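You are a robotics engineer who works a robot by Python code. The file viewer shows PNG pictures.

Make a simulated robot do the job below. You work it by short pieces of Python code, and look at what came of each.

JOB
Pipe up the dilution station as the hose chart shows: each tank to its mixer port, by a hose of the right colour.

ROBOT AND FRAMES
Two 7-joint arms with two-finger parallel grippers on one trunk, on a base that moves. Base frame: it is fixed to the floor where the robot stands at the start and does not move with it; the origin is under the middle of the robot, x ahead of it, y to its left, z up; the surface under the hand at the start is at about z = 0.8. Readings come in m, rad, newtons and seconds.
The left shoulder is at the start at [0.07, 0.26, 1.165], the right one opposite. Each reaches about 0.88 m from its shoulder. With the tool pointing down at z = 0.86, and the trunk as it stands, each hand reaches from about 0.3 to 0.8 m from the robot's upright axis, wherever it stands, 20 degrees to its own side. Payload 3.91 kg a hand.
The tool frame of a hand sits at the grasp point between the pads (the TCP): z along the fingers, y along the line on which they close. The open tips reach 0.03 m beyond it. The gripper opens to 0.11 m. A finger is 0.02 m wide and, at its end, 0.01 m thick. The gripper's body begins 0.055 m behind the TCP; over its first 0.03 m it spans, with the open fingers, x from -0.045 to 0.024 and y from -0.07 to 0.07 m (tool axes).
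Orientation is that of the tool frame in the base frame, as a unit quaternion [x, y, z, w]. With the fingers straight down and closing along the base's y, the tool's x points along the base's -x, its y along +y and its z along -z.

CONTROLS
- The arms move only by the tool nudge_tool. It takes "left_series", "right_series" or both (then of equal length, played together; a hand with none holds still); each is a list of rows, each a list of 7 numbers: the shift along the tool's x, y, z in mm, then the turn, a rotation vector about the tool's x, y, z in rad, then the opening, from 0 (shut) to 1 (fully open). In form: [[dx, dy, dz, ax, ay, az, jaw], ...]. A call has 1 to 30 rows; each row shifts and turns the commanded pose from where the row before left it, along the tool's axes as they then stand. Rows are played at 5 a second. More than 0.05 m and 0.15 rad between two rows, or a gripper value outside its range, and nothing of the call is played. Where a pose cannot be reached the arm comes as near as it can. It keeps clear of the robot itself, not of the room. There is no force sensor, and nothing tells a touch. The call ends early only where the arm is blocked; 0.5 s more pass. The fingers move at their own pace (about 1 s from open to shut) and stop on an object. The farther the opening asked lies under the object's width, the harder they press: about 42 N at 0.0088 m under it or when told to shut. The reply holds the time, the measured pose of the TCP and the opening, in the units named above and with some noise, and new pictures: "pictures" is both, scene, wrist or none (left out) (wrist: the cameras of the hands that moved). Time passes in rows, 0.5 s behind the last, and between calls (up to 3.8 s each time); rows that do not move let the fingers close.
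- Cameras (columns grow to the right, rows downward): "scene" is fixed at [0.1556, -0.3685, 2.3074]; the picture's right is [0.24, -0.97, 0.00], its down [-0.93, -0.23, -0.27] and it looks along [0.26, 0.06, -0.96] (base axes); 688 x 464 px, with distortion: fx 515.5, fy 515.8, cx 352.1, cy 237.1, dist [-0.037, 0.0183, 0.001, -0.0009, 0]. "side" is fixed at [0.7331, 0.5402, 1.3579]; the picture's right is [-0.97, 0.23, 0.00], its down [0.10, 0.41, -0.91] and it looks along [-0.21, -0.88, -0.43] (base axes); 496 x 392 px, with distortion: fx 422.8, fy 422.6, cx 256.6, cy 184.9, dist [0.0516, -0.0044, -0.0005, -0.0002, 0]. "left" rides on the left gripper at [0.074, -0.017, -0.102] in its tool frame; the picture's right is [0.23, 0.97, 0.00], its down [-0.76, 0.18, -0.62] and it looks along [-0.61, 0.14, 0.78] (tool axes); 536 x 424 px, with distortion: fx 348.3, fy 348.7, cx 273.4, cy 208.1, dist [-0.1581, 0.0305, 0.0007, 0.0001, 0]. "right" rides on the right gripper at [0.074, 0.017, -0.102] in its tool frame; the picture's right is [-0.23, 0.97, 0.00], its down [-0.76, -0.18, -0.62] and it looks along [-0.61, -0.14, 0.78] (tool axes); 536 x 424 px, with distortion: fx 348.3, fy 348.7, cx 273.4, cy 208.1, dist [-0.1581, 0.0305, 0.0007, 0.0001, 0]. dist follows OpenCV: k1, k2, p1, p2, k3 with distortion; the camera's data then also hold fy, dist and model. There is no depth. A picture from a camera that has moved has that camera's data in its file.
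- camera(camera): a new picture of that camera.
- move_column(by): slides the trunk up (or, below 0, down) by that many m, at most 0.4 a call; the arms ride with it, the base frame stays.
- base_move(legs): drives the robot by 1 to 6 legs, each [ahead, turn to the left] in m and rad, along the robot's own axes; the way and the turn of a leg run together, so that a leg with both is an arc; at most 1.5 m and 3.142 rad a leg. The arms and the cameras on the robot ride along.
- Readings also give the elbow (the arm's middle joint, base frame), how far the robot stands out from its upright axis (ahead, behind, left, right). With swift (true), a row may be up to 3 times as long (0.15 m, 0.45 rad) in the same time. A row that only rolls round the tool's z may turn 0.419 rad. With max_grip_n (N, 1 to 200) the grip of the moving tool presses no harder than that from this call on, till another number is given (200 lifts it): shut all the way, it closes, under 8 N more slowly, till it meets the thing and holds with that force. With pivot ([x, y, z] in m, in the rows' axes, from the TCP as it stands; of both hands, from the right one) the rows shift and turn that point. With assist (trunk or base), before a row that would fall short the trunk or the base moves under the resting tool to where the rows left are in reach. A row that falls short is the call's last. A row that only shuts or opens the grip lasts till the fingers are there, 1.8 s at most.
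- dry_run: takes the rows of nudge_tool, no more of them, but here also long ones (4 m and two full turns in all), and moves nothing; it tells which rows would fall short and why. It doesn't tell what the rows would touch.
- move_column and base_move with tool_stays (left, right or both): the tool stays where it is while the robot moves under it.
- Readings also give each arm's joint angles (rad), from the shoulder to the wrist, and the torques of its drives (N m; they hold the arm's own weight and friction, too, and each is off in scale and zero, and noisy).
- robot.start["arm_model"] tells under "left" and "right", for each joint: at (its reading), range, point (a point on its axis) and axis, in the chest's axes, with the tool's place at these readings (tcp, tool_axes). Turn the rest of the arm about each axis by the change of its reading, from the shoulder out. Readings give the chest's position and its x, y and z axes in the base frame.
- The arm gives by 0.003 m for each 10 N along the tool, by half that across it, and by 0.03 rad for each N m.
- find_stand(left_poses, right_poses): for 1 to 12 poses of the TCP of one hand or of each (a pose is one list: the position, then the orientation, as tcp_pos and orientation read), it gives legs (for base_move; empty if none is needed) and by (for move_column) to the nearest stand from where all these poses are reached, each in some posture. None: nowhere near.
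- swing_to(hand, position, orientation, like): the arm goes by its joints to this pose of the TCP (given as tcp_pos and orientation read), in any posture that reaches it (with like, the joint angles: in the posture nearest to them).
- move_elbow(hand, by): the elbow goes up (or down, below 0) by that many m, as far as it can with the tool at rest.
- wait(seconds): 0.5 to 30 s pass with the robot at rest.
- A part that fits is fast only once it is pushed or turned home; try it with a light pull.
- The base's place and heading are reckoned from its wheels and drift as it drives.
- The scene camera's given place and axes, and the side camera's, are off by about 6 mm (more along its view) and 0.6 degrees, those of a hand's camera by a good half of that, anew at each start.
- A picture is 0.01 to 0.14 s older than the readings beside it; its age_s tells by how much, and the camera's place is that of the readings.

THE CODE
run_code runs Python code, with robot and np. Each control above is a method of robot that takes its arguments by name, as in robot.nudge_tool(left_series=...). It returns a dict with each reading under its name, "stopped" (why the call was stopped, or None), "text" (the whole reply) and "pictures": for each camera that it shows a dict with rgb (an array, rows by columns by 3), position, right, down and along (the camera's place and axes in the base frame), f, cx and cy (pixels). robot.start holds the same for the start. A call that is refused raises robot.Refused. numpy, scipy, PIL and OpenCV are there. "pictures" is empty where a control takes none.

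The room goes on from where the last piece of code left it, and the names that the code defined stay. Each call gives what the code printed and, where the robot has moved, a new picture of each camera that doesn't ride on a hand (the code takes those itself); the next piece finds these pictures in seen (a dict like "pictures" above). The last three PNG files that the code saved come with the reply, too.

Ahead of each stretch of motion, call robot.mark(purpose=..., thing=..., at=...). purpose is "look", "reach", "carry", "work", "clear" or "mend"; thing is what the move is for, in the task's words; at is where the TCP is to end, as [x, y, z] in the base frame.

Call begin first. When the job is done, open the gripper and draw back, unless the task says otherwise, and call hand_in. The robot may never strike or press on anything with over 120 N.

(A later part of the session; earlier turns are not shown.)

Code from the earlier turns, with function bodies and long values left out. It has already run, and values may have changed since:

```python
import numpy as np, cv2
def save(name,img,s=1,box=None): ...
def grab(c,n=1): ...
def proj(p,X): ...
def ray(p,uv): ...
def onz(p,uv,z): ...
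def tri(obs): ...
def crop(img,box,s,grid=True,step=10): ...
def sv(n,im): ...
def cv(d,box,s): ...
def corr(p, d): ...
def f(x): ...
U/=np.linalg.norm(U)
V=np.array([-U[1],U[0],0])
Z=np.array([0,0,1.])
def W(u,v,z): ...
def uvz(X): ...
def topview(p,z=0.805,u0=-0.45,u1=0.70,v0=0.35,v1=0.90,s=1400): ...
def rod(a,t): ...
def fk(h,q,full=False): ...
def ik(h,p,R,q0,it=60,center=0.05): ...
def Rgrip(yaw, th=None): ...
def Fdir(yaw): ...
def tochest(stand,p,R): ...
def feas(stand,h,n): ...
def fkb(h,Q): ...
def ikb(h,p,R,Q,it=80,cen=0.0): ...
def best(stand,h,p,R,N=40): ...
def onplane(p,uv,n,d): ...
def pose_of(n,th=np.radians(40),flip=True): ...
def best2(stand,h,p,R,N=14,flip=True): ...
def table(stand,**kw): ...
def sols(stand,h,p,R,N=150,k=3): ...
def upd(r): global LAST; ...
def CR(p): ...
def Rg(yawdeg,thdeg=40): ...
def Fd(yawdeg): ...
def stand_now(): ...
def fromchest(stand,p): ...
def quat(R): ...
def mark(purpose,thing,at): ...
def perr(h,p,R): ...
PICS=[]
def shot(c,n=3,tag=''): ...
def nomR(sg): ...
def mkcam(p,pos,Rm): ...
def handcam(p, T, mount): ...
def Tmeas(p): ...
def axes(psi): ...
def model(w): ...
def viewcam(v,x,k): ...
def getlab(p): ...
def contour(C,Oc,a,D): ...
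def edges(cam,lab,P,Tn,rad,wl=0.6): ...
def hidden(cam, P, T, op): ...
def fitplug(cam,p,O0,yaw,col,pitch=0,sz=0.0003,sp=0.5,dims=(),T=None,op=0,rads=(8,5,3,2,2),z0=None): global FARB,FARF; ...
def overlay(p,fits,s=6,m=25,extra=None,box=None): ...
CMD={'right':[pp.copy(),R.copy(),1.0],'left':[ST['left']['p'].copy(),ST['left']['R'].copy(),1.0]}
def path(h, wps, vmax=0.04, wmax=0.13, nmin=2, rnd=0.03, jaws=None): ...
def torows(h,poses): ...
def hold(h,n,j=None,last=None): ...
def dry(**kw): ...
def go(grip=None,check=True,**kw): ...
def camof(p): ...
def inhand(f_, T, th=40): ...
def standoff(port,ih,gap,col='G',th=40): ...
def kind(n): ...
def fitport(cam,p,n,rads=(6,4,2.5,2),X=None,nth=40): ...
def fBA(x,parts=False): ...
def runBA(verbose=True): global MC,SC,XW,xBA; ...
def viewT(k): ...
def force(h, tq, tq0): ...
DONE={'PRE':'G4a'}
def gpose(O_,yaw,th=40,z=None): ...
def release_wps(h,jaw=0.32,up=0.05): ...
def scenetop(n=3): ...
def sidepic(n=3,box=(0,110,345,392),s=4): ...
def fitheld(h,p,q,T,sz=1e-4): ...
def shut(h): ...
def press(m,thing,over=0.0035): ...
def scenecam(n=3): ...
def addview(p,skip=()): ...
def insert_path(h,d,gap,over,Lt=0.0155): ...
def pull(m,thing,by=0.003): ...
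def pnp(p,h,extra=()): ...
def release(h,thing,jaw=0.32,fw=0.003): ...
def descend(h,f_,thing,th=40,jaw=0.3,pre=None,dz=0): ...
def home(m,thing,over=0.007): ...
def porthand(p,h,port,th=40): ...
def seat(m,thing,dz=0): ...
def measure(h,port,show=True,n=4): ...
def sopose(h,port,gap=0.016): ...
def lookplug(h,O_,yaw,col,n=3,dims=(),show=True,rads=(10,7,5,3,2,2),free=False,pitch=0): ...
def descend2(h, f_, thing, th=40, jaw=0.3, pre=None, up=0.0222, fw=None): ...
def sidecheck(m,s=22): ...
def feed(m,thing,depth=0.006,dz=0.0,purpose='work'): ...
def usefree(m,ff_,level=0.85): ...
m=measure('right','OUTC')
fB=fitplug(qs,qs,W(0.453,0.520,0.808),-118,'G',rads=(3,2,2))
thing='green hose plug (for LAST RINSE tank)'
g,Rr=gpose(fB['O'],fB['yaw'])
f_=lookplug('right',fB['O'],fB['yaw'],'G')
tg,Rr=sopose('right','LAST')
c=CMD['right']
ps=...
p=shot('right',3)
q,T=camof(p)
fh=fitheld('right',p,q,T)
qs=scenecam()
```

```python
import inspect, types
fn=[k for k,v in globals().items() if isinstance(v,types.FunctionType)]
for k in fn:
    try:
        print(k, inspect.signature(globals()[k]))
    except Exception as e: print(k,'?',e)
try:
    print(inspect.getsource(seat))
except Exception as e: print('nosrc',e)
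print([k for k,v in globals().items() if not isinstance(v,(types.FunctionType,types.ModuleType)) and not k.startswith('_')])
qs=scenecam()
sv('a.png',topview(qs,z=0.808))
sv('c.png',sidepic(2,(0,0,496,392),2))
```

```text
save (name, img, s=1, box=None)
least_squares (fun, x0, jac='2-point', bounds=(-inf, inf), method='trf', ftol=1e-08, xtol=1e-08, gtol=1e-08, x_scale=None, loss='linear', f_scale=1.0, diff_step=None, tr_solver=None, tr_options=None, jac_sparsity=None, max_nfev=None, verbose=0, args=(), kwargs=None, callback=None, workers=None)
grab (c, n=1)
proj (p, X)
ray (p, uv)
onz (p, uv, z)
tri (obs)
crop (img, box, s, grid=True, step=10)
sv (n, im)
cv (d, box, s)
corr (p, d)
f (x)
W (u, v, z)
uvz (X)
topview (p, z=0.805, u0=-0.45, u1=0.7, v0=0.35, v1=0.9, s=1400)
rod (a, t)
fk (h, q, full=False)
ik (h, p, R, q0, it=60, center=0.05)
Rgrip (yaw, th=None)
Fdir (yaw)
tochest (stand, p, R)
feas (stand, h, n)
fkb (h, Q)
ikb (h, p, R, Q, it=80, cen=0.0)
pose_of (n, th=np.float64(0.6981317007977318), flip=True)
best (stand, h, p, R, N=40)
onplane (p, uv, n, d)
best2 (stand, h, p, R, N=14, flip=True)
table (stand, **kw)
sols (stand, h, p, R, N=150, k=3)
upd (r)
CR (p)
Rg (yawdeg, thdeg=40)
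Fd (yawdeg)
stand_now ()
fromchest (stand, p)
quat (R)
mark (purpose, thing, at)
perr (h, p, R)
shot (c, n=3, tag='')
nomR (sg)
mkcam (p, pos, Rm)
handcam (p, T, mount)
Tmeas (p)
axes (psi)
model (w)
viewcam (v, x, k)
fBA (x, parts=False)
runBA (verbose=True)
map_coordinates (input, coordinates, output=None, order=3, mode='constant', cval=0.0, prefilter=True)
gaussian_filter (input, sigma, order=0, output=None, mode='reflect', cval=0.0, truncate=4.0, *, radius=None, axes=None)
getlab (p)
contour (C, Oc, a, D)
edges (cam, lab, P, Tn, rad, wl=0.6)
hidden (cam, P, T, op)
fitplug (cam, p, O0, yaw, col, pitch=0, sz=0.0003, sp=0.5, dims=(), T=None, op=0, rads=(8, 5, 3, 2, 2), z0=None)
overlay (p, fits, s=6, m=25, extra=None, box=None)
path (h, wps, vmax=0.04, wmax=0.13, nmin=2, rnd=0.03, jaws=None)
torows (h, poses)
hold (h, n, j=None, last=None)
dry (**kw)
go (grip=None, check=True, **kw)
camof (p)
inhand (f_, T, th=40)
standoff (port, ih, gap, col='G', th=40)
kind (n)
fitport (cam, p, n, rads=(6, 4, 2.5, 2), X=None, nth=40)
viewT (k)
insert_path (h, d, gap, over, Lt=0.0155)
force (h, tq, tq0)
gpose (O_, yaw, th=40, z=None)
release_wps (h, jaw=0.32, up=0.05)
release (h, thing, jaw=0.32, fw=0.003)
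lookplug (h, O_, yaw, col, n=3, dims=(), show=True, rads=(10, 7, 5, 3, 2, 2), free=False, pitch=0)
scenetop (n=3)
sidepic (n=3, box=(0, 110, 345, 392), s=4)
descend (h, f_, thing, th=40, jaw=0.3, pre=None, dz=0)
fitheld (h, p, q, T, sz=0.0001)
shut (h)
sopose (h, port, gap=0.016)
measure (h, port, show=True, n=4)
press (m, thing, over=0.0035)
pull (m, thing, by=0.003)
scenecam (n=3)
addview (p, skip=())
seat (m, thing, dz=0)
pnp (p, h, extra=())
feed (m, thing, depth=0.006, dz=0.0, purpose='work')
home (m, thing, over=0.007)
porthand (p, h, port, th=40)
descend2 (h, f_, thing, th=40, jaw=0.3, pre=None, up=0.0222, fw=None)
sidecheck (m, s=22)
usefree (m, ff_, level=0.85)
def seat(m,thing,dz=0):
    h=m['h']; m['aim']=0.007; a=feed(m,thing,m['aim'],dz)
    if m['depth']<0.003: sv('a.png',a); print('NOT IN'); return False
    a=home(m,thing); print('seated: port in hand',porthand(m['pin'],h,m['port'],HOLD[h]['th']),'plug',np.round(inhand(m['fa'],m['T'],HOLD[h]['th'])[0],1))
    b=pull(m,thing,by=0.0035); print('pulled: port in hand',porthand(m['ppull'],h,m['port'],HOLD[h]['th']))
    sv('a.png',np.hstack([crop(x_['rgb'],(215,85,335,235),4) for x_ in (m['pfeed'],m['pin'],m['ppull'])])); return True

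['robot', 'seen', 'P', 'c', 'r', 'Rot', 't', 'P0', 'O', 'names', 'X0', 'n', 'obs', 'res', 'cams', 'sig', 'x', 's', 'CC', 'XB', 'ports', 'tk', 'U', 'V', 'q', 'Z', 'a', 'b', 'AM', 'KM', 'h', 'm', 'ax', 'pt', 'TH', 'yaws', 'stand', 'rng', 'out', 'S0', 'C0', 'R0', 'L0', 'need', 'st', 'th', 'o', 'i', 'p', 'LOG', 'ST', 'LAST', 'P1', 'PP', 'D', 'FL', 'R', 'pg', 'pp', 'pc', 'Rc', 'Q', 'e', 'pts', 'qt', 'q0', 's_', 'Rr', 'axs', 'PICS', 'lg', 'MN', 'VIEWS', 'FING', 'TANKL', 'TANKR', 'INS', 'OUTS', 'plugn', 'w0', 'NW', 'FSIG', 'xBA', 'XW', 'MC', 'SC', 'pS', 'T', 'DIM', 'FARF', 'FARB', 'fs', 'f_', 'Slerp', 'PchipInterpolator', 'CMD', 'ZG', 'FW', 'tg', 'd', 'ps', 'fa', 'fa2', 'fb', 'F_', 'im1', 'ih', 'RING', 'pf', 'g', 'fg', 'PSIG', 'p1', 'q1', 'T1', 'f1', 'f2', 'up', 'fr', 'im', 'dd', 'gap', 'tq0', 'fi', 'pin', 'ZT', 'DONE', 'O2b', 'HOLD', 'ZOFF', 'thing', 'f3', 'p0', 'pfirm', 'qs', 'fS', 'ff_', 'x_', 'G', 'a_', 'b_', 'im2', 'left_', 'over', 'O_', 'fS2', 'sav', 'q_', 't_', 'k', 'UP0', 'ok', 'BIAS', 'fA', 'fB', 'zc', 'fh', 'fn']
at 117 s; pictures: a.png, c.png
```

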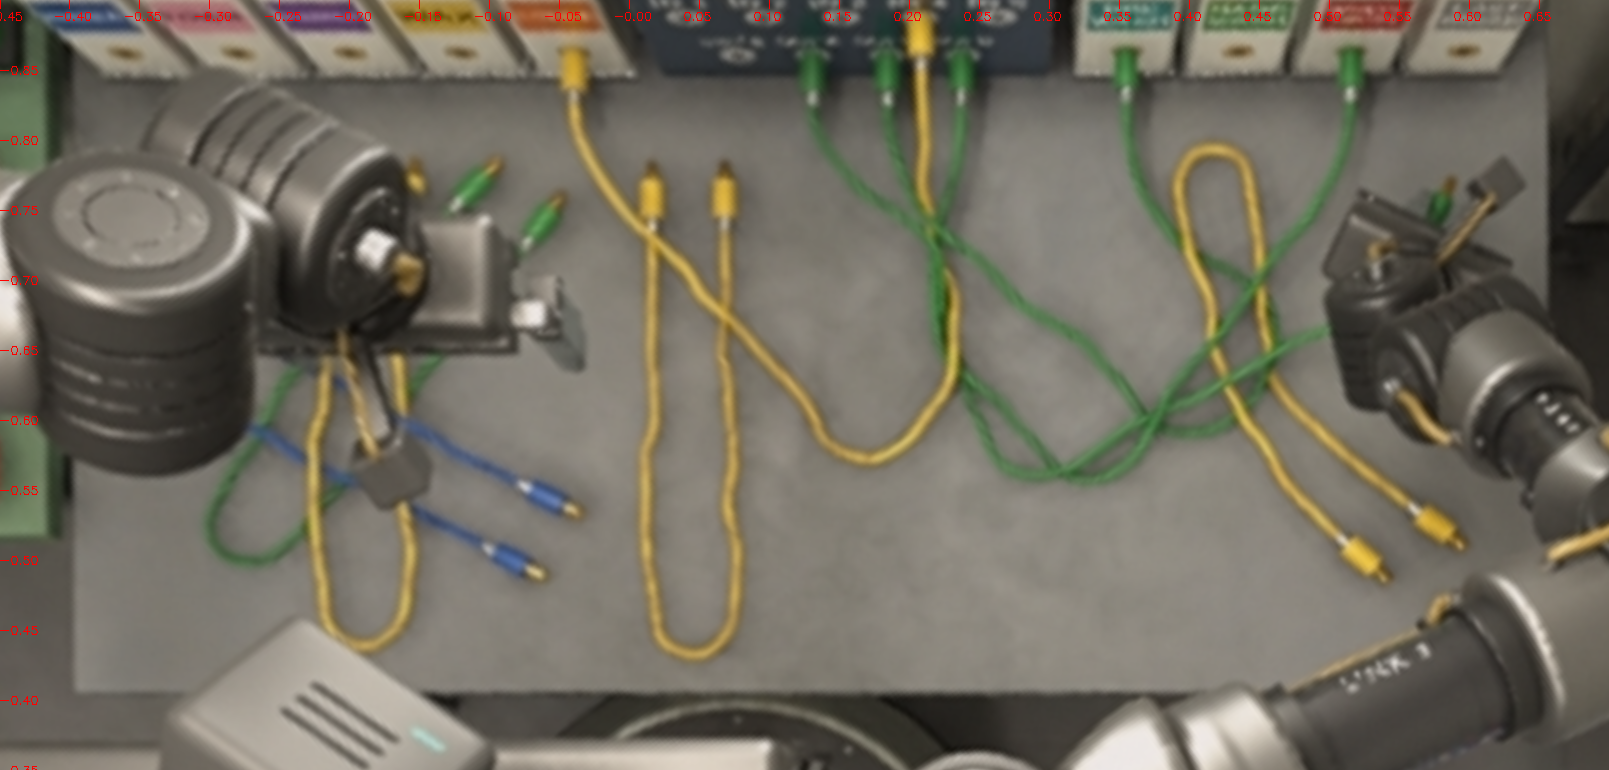

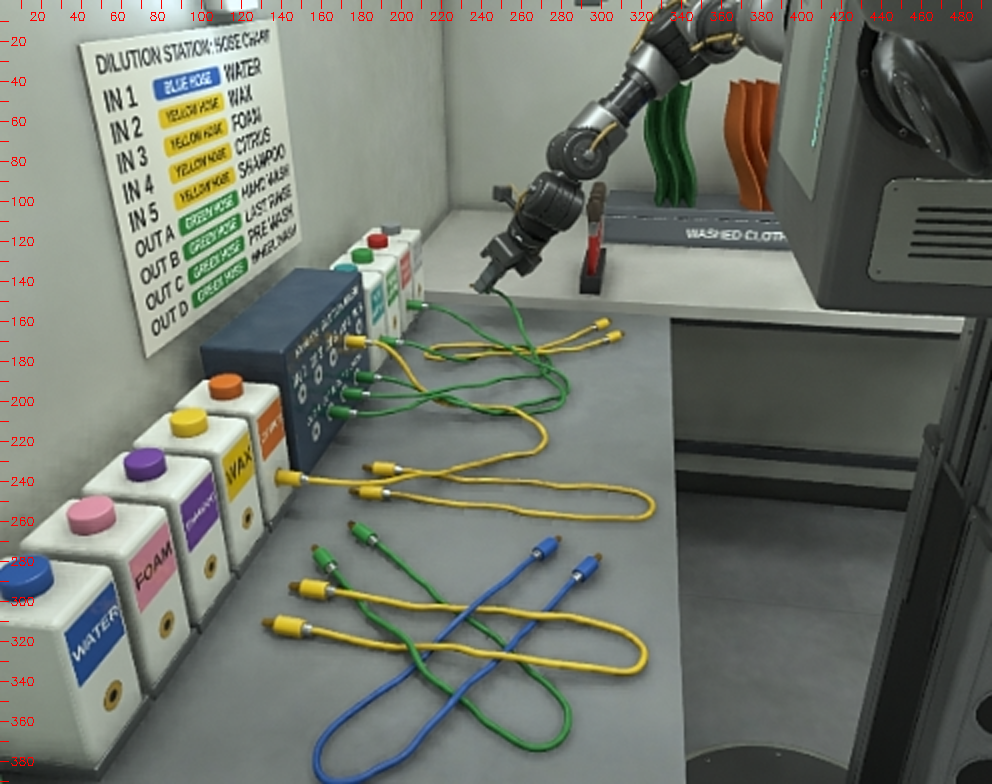

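```python
print(CMD['right'],uvz(tg))
```

```text
[array([ 0.4523, -0.784 ,  0.89  ]), array([[ 0.5205, -0.7338,  0.4367],
       [-0.5621, -0.6794, -0.4717],
       [ 0.6428,  0.    , -0.766 ]]), 0] [0.5845 0.7865 0.8738]
at 117 s; pictures: none, as the robot has not moved
```

```python
thing='green hose plug to LAST RINSE'
tg,Rr=sopose('right','LAST')
mark('carry',thing,tg)
go(right=path('right',[(tg,Rr,0)],vmax=0.025))
m=measure('right','LAST')
qs=scenecam(); sv('b.png',topview(qs,z=0.808)); sv('c.png',sidepic(4,(150,100,330,230),7))
```

```text
right n=5 t=118.5 at [0.5857 0.786  0.8746] dp(uvz mm) [ 1.2 -0.5  0.8] drot(tool) [ 0.0013 -0.0014  0.0007] open 0.0144 q [ 1.29  1.13 -2.13  1.31 -0.08 -0.1  -1.33] chest z 1.3142
pose corr [ 0.5  0.3 -0.2] [-0.   0.2  0. ] [('LAST', 1.0)] [-0.   -0.   11.03]
held [ 15.9   0.2 -23. ] [-1.4  0.1] rms 0.12 up: grasp -22.7 size-based -23.3 yaw -1.4
OFFSET du -1.3 dz -0.9 gap 17.5 T-cmd [ 2. -1. -0.]
at 119 s; pictures: scene, side, a.png, b.png, c.png
```

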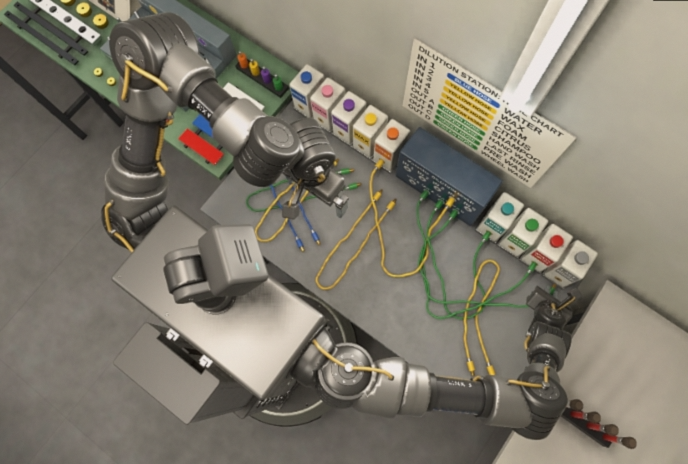

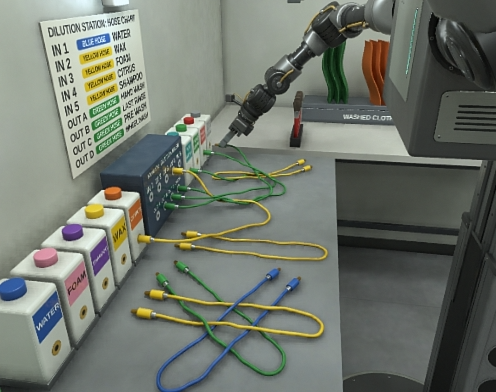

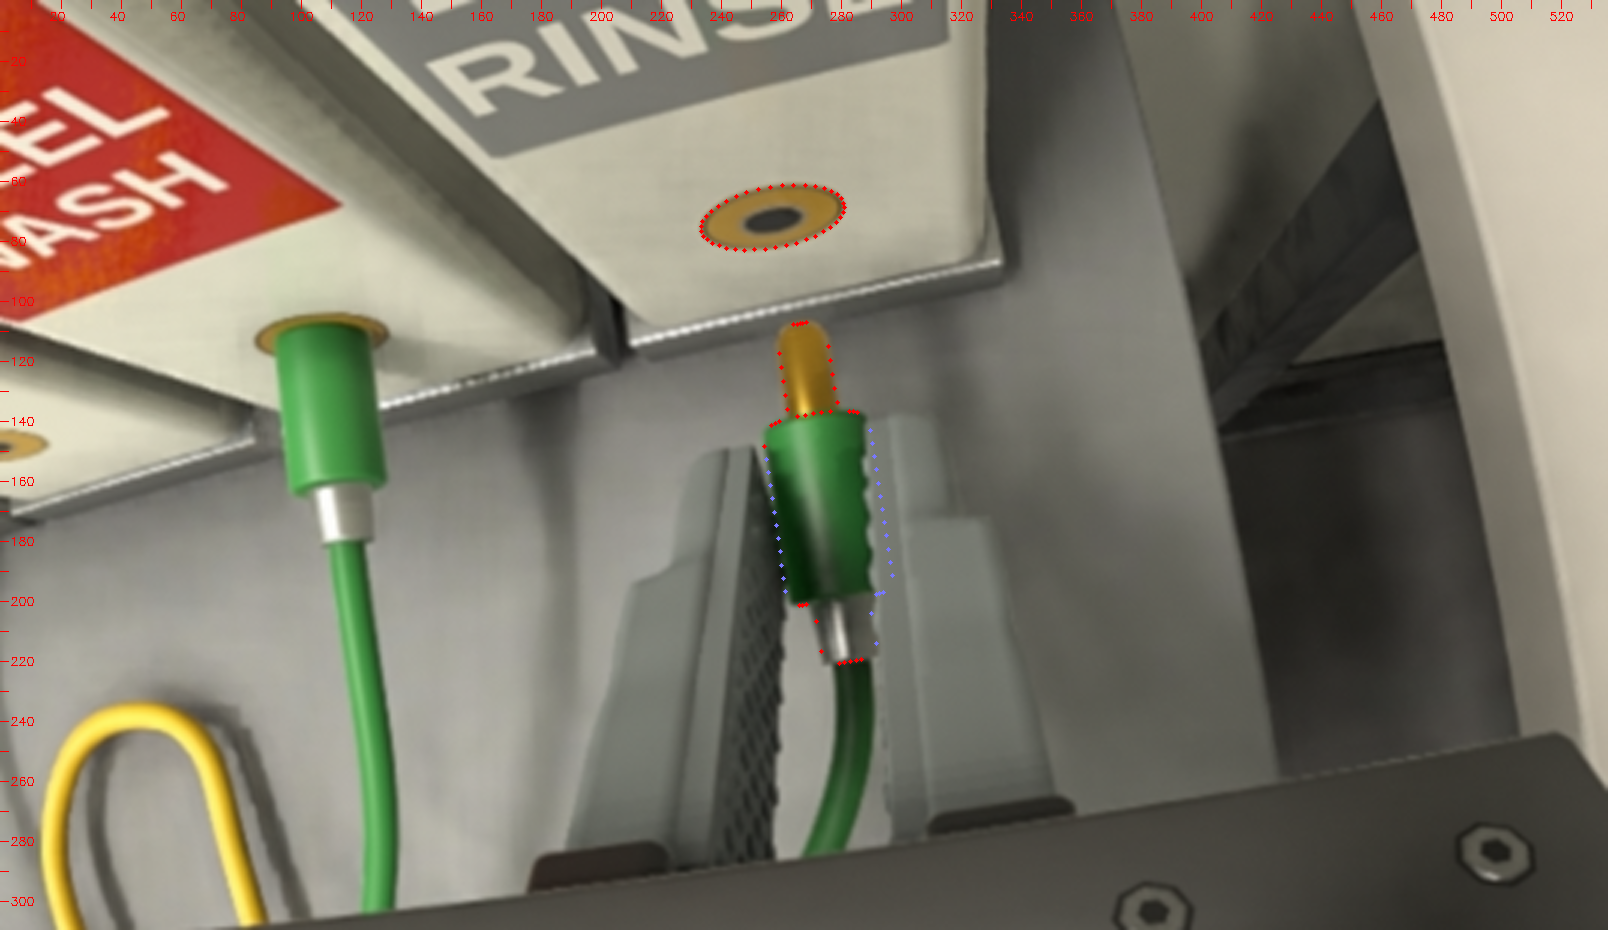

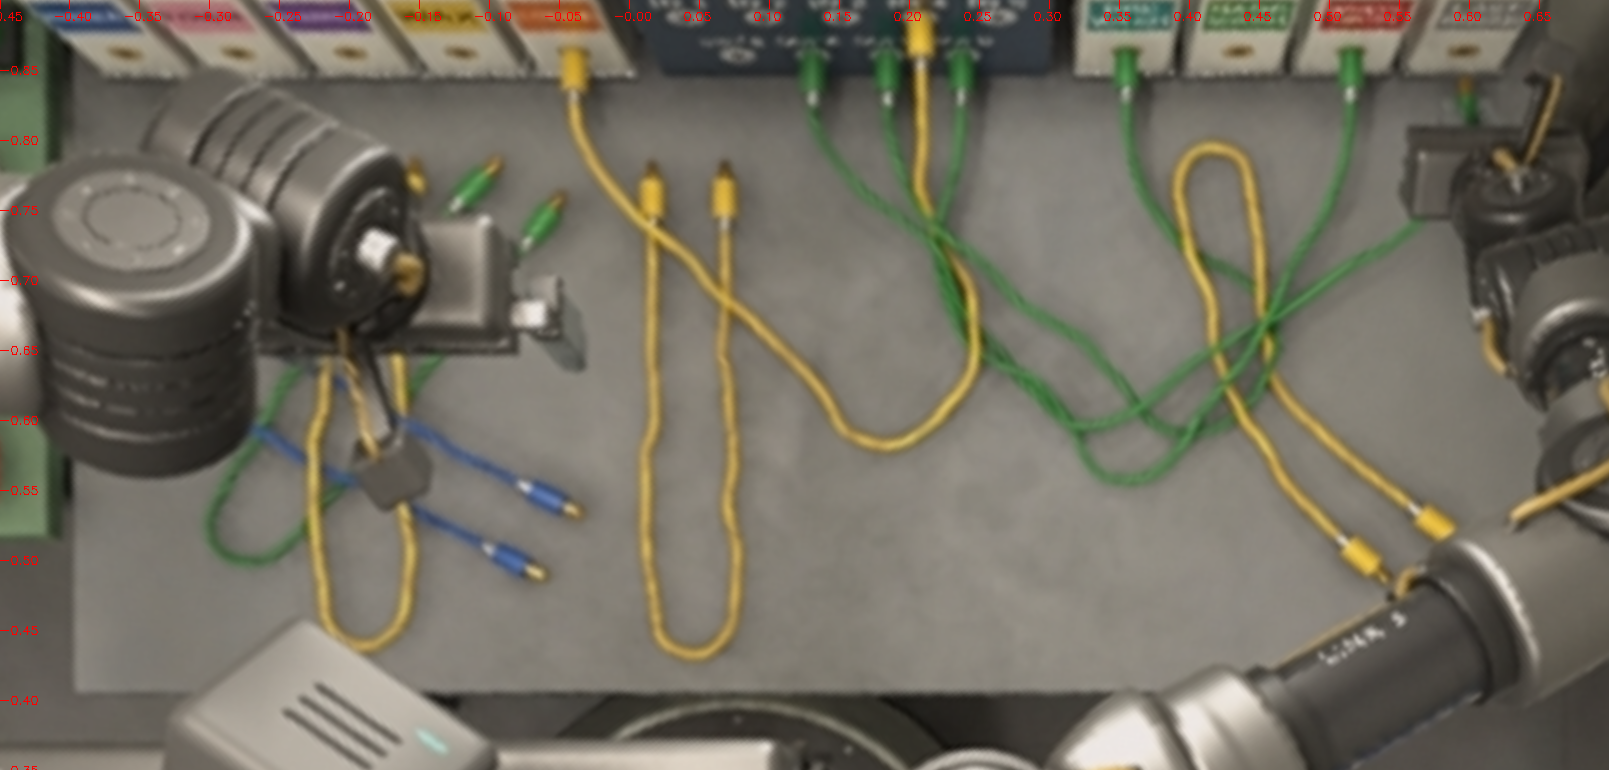

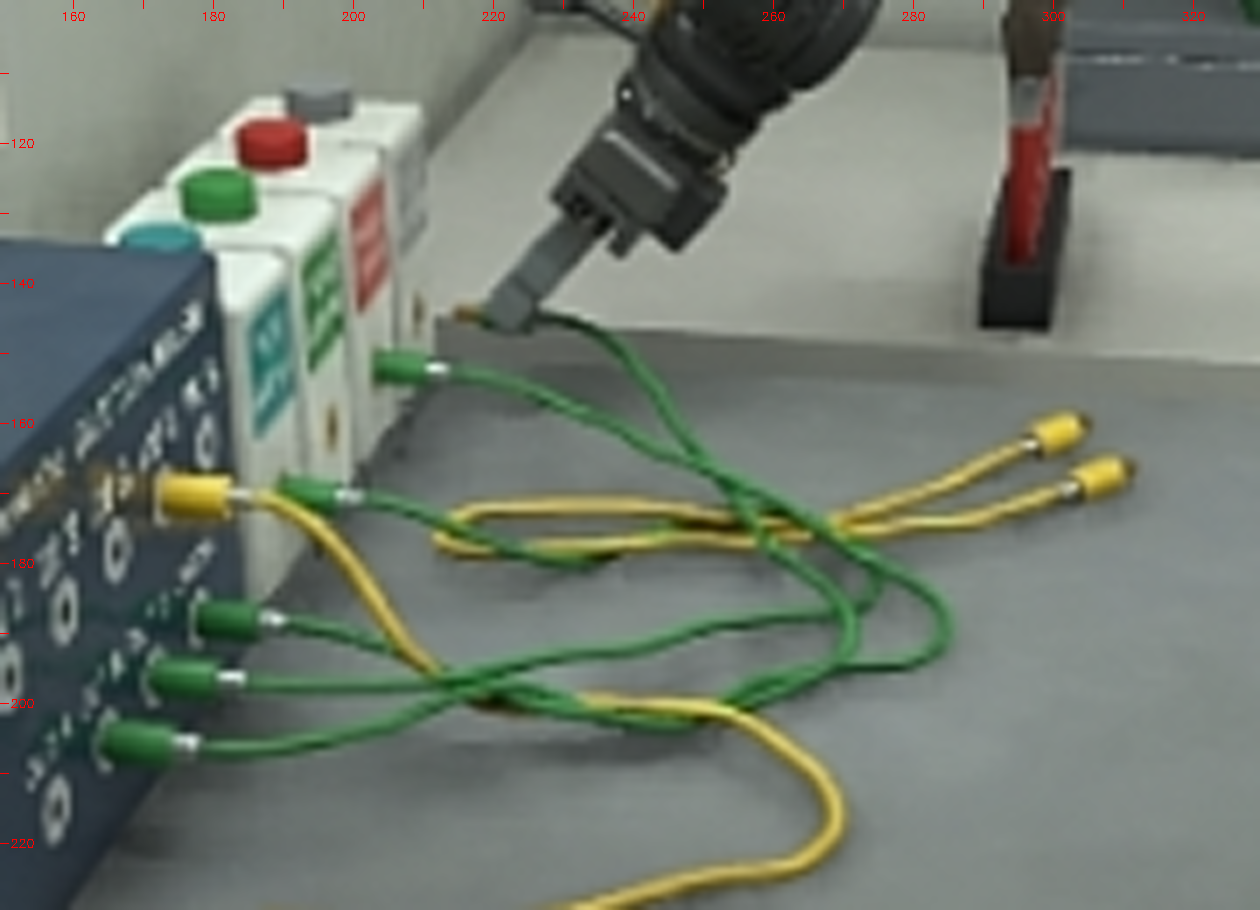

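```python
ok=seat(m,thing); print(ok)
qs=scenecam(); sv('b.png',topview(qs,z=0.808))
```

```text
right n=5 t=120.0 at [0.5839 0.8089 0.8735] dp(uvz mm) [ 0.8 -2.1  0.6] drot(tool) [-0.0023 -0.0031  0.0035] open 0.0144 q [ 1.29  1.07 -2.11  1.22 -0.1  -0.06 -1.31] chest z 1.3132
force [-0.5  4.1 -1.3]
tip-port (u,v,z mm), if the plug has not slipped [ 0.1  5.6 -0.3] ['LAST']
right n=3 t=121.0 at [0.5847 0.8176 0.8746] dp(uvz mm) [ 1.6 -9.1  1.7] drot(tool) [-0.002  -0.0141  0.0028] open 0.0144 q [ 1.29  1.04 -2.1   1.17 -0.13 -0.04 -1.3 ] chest z 1.3136
push force [ 0.2 14.4 -4.8]
seated: port in hand (array([ 28.9,  -0.3, -23.5]), ['LAST']) plug [ 15.9   0.2 -23. ]
right n=2 t=121.7 at [0.5845 0.8172 0.8741] dp(uvz mm) [1.4 1.  1.2] drot(tool) [-0.0035  0.0016  0.0035] open 0.0144 q [ 1.28  1.05 -2.1   1.19 -0.11 -0.06 -1.31] chest z 1.3139
force change [ -3.9 -17.3   4.9] tcp moved [-0.2 -0.4 -0.5]
pulled: port in hand (array([ 30.4,  -7.1, -23.3]), ['LAST'])
True
at 122 s; pictures: scene, side, a.png, b.png
```

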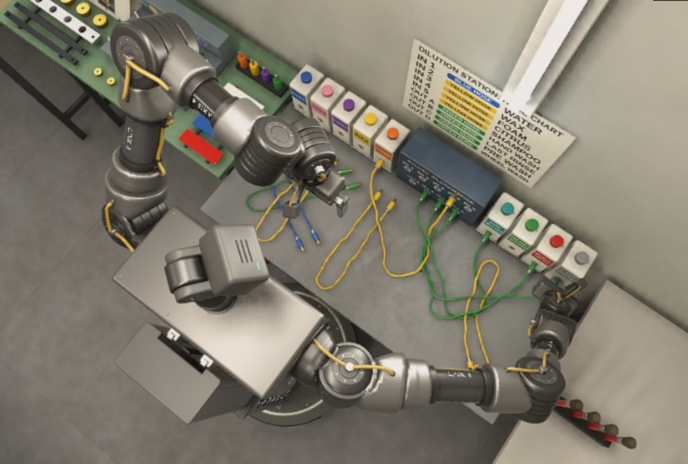

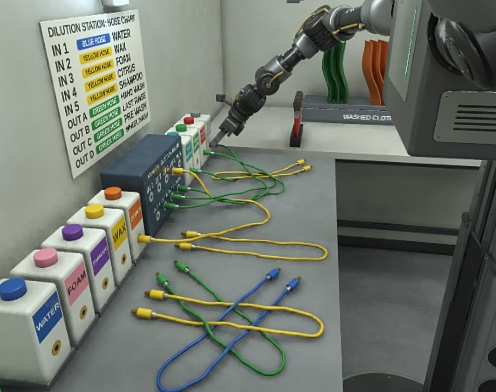

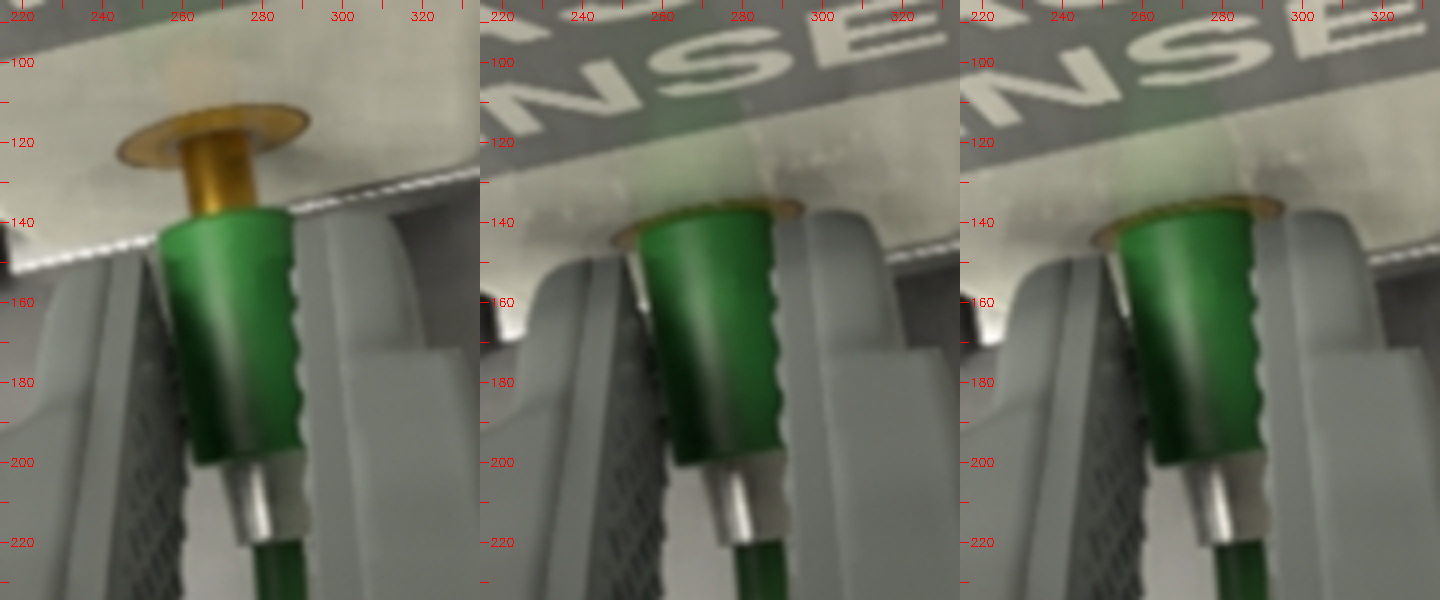

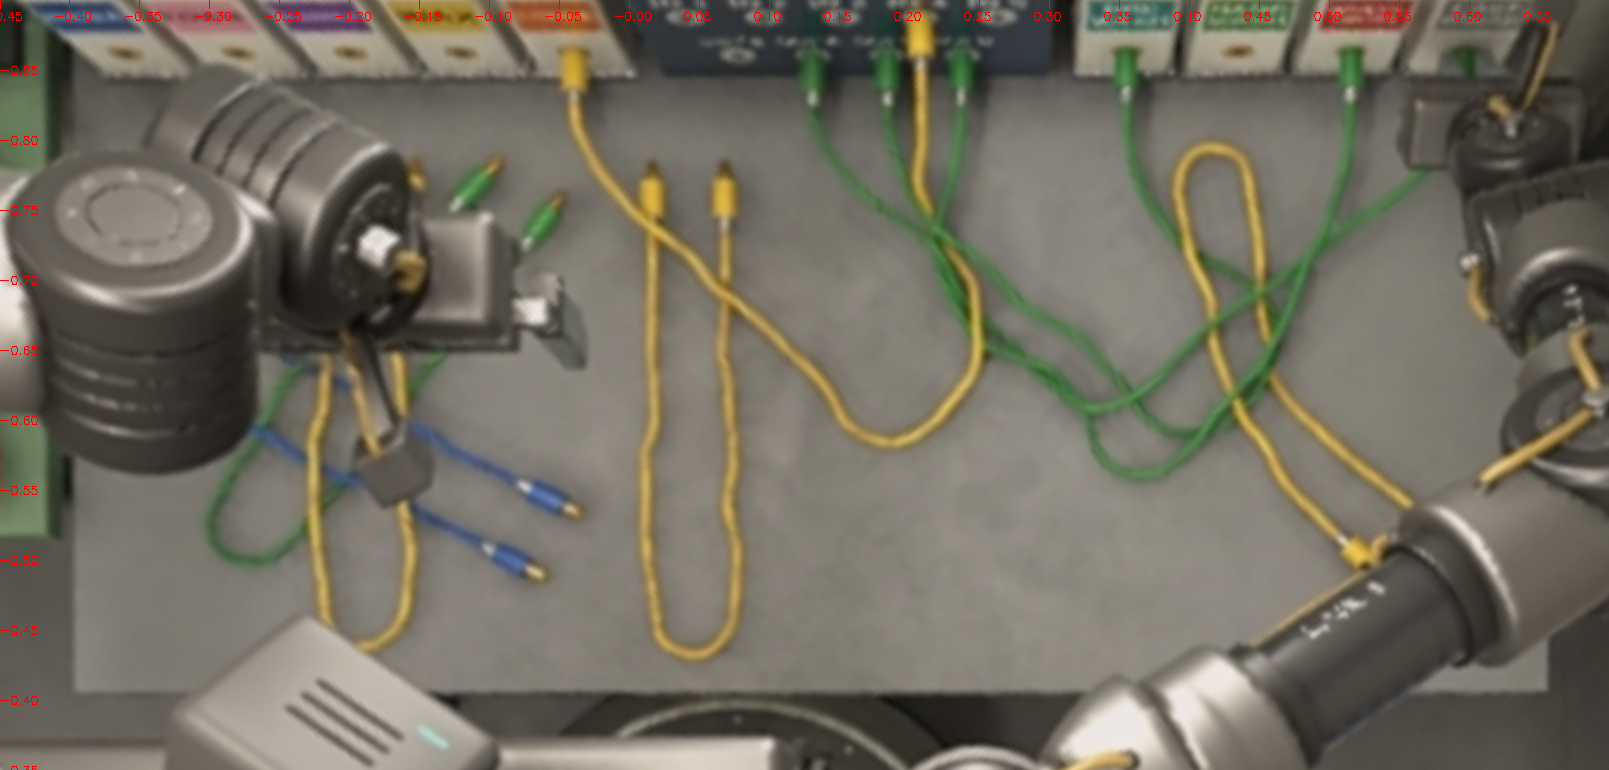

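```python
DONE['LAST']='G3b'
for p in PICS:
    if p['name']=='right' and 'tcp' in p:
        q,T=camof(p); c=(W(0.45,0.65,0.805)-q['position'])@np.array([q['right'],q['down'],q['along']]).T
        px=proj(q,W(0.45,0.65,0.805))[0]
        if c[2]>0 and np.hypot(c[0],c[1])<1.1*c[2] and 0<px[0]<536 and 0<px[1]<300: print(p['idx'],p['tag'],uvz(T[0]),np.round(px))
print(len(PICS))
qs=scenecam(12); sv('b.png',topview(qs,z=0.808,u0=0.28,u1=0.62,v0=0.48,v1=0.84,s=3000))
```

```text
48 look [0.4228 0.5861 0.8939] [193. 237.]
49 look [0.4228 0.5861 0.8939] [193. 237.]
50 straddle [0.4233 0.5894 0.8368] [155. 230.]
51 shut [0.4234 0.5895 0.8367] [155. 230.]
65 look [0.4383 0.5291 0.896 ] [145. 300.]
73
at 122 s; pictures: b.png
```

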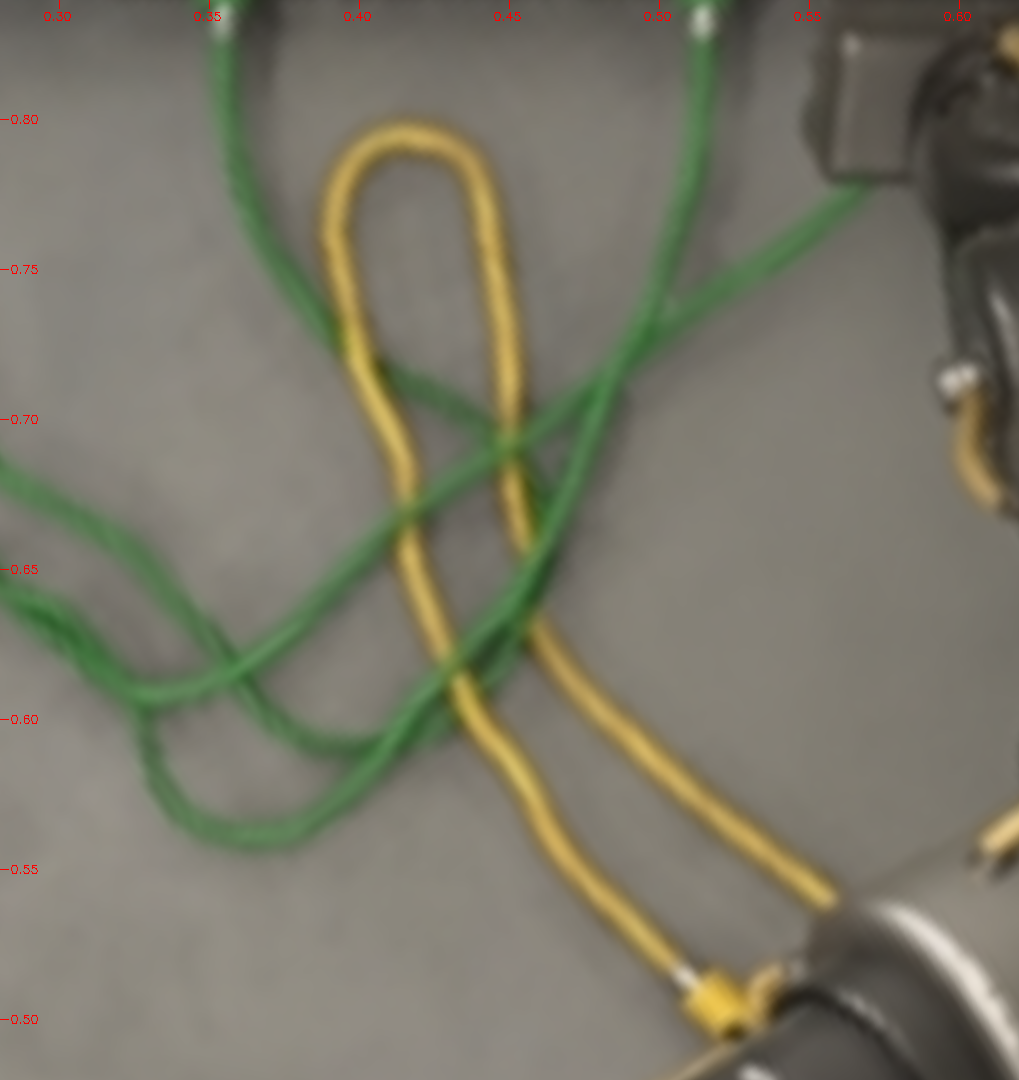

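```python
sv('a.png',crop(PICS[49]['rgb'],(0,0,536,330),3)); sv('b.png',crop(PICS[65]['rgb'],(0,0,536,330),3))
```

```text
at 122 s; pictures: a.png, b.png
```

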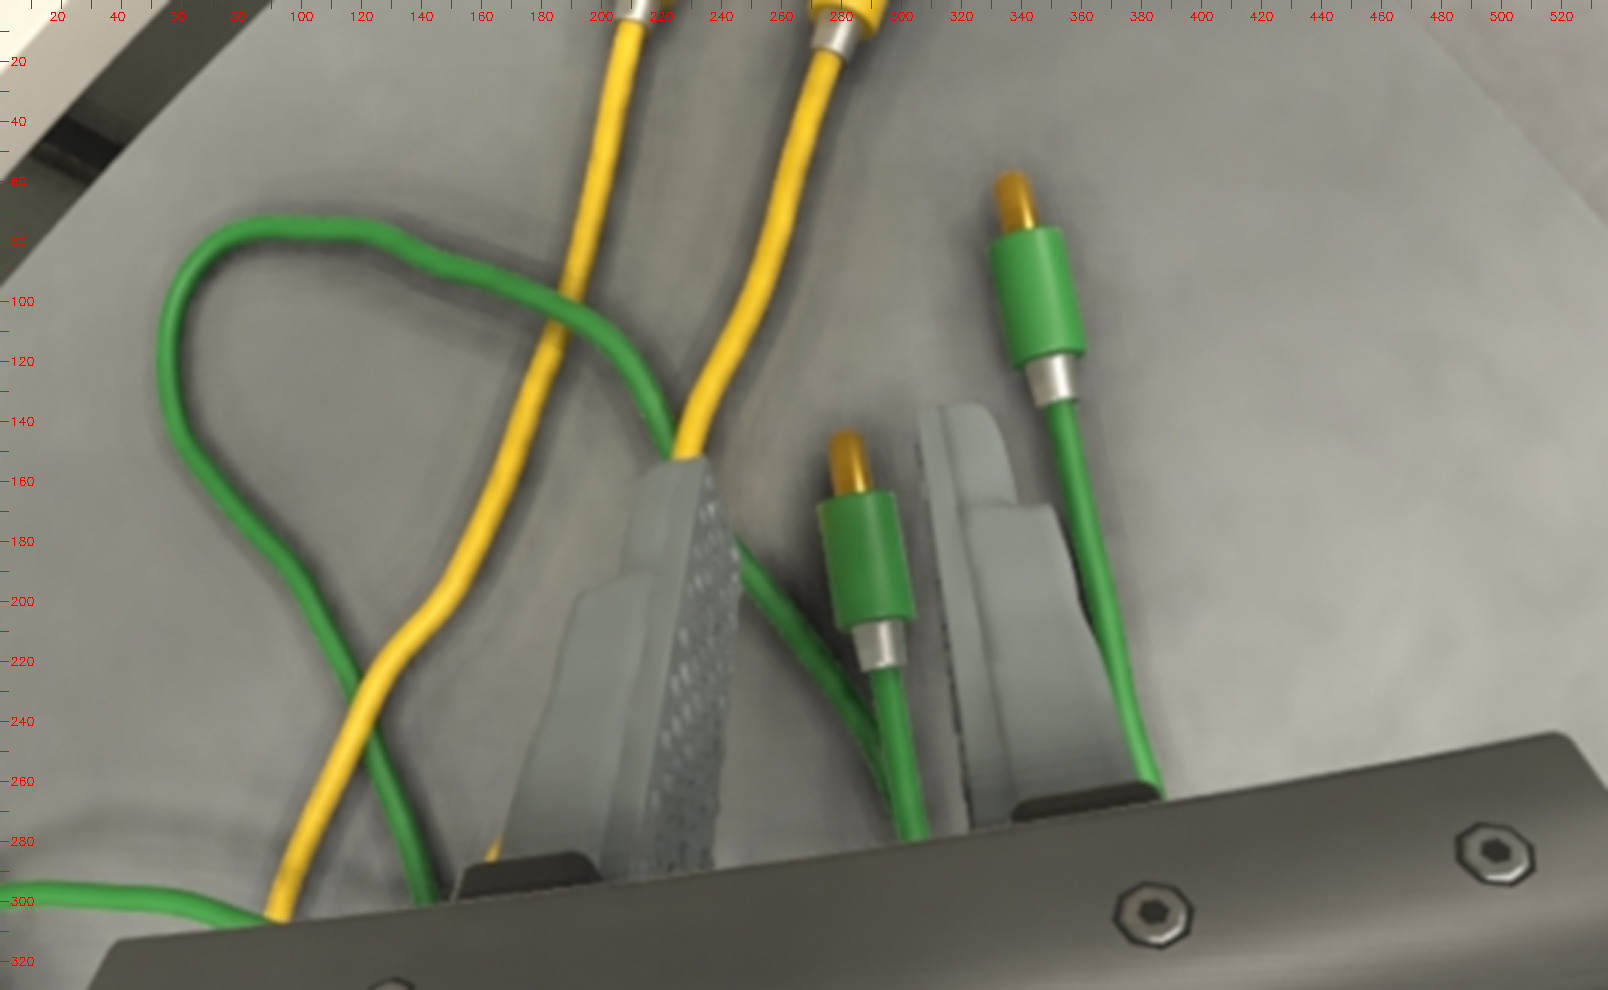

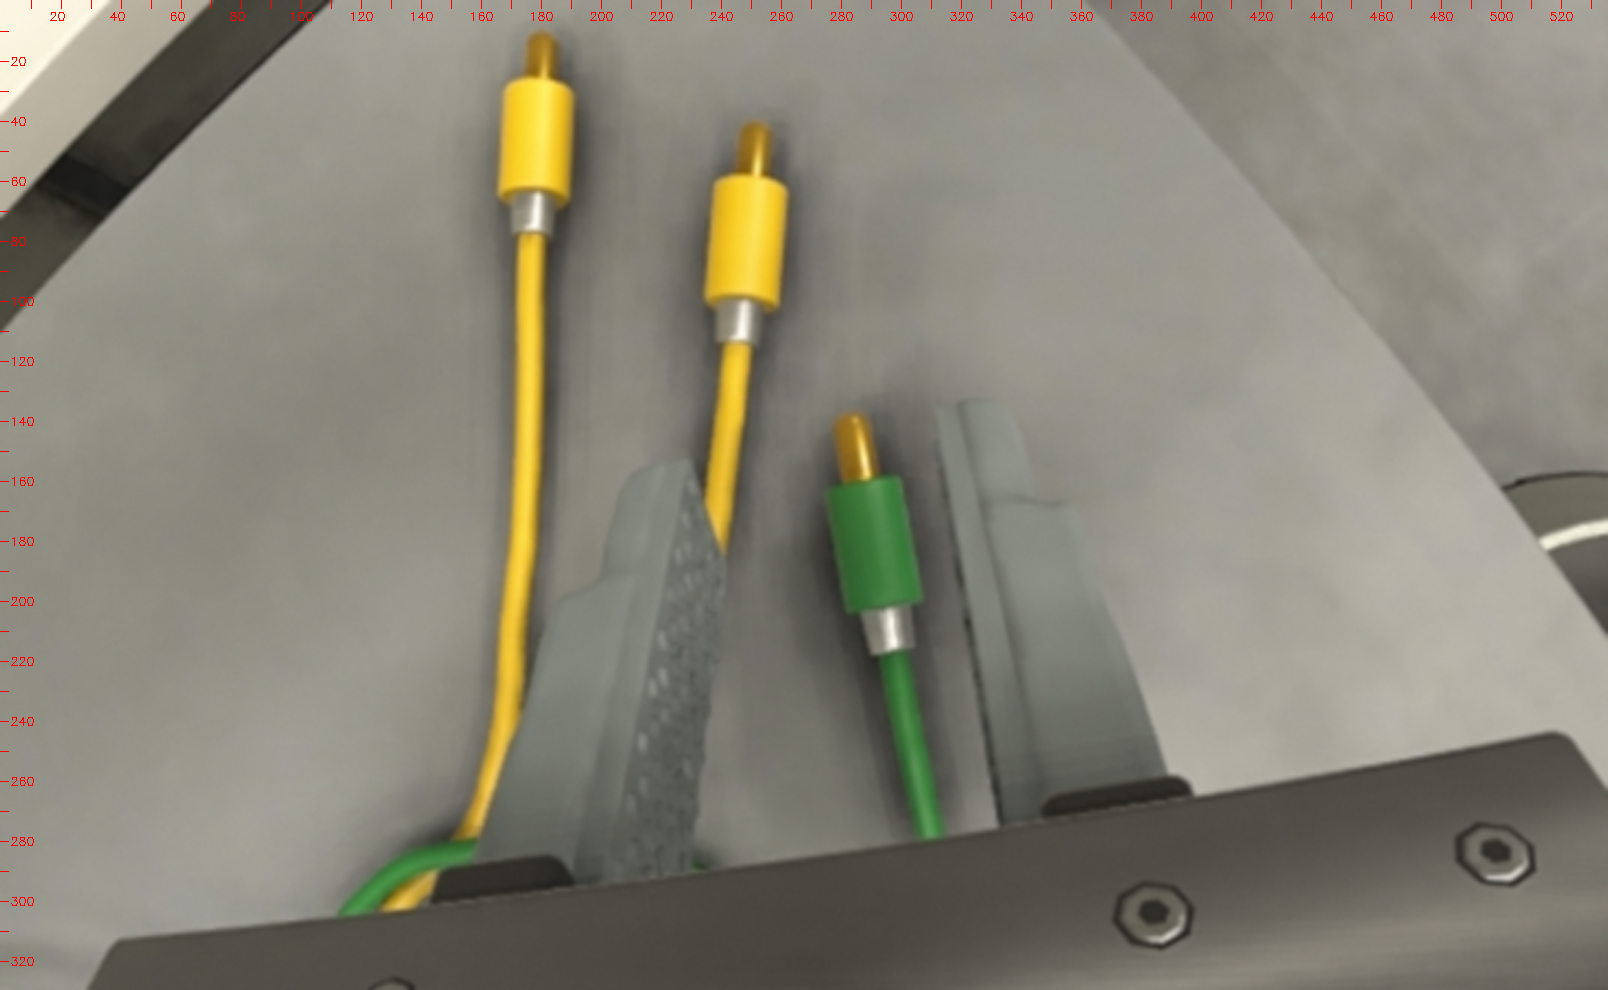

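```python
qs=scenecam(); fS=fitplug(qs,qs,W(0.068,0.757,0.808),0,'Y',rads=(3,2,2)); print(uvz(fS['O']),fS['yaw'])
h='right'; release(h,thing,jaw=0.32,fw=0.0035)
thing='yellow hose plug for IN 5'
g,Rr=gpose(fS['O'],fS['yaw']); mark('reach',thing,g)
c=CMD[h]
ps=path(h,[(c[0]+0.05*Z-0.03*V,c[1],0.32),(W(0.50,0.74,0.96),c[1],0.32),(W(0.15,0.72,0.96),Rr,0.3),(g+0.065*Z,Rr,0.3)],vmax=0.042,wmax=0.13,rnd=0.03)
print(len(ps)); go(right=ps)
f_=lookplug(h,fS['O'],fS['yaw'],'Y')
qs=scenecam(); sv('b.png',topview(qs,z=0.808))
```

```text
[0.067 0.757 0.808] -0.5391561202806308
right n=2 t=122.4 at [0.5836 0.8197 0.8733] dp(uvz mm) [0.5 0.1 0.4] drot(tool) [ 0.0012  0.0011 -0.0036] open 0.0354 q [ 1.28  1.05 -2.1   1.18 -0.11 -0.05 -1.31] chest z 1.3147
17
right n=17 t=126.2 at [0.0676 0.7402 0.8975] dp(uvz mm) [0.7 0.1 1.3] drot(tool) [-0.0036  0.0043  0.0028] open 0.0336 q [ 1.4   0.08 -2.1   1.73 -1.14 -0.94  0.13] chest z 1.3151
plug [0.0674 0.7573 0.808 ] yaw 0.4 pitch -0.9 rms 0.15 used 62 T-cmd [1.1 0.7 0.7]
at 126 s; pictures: scene, side, a.png, b.png
```

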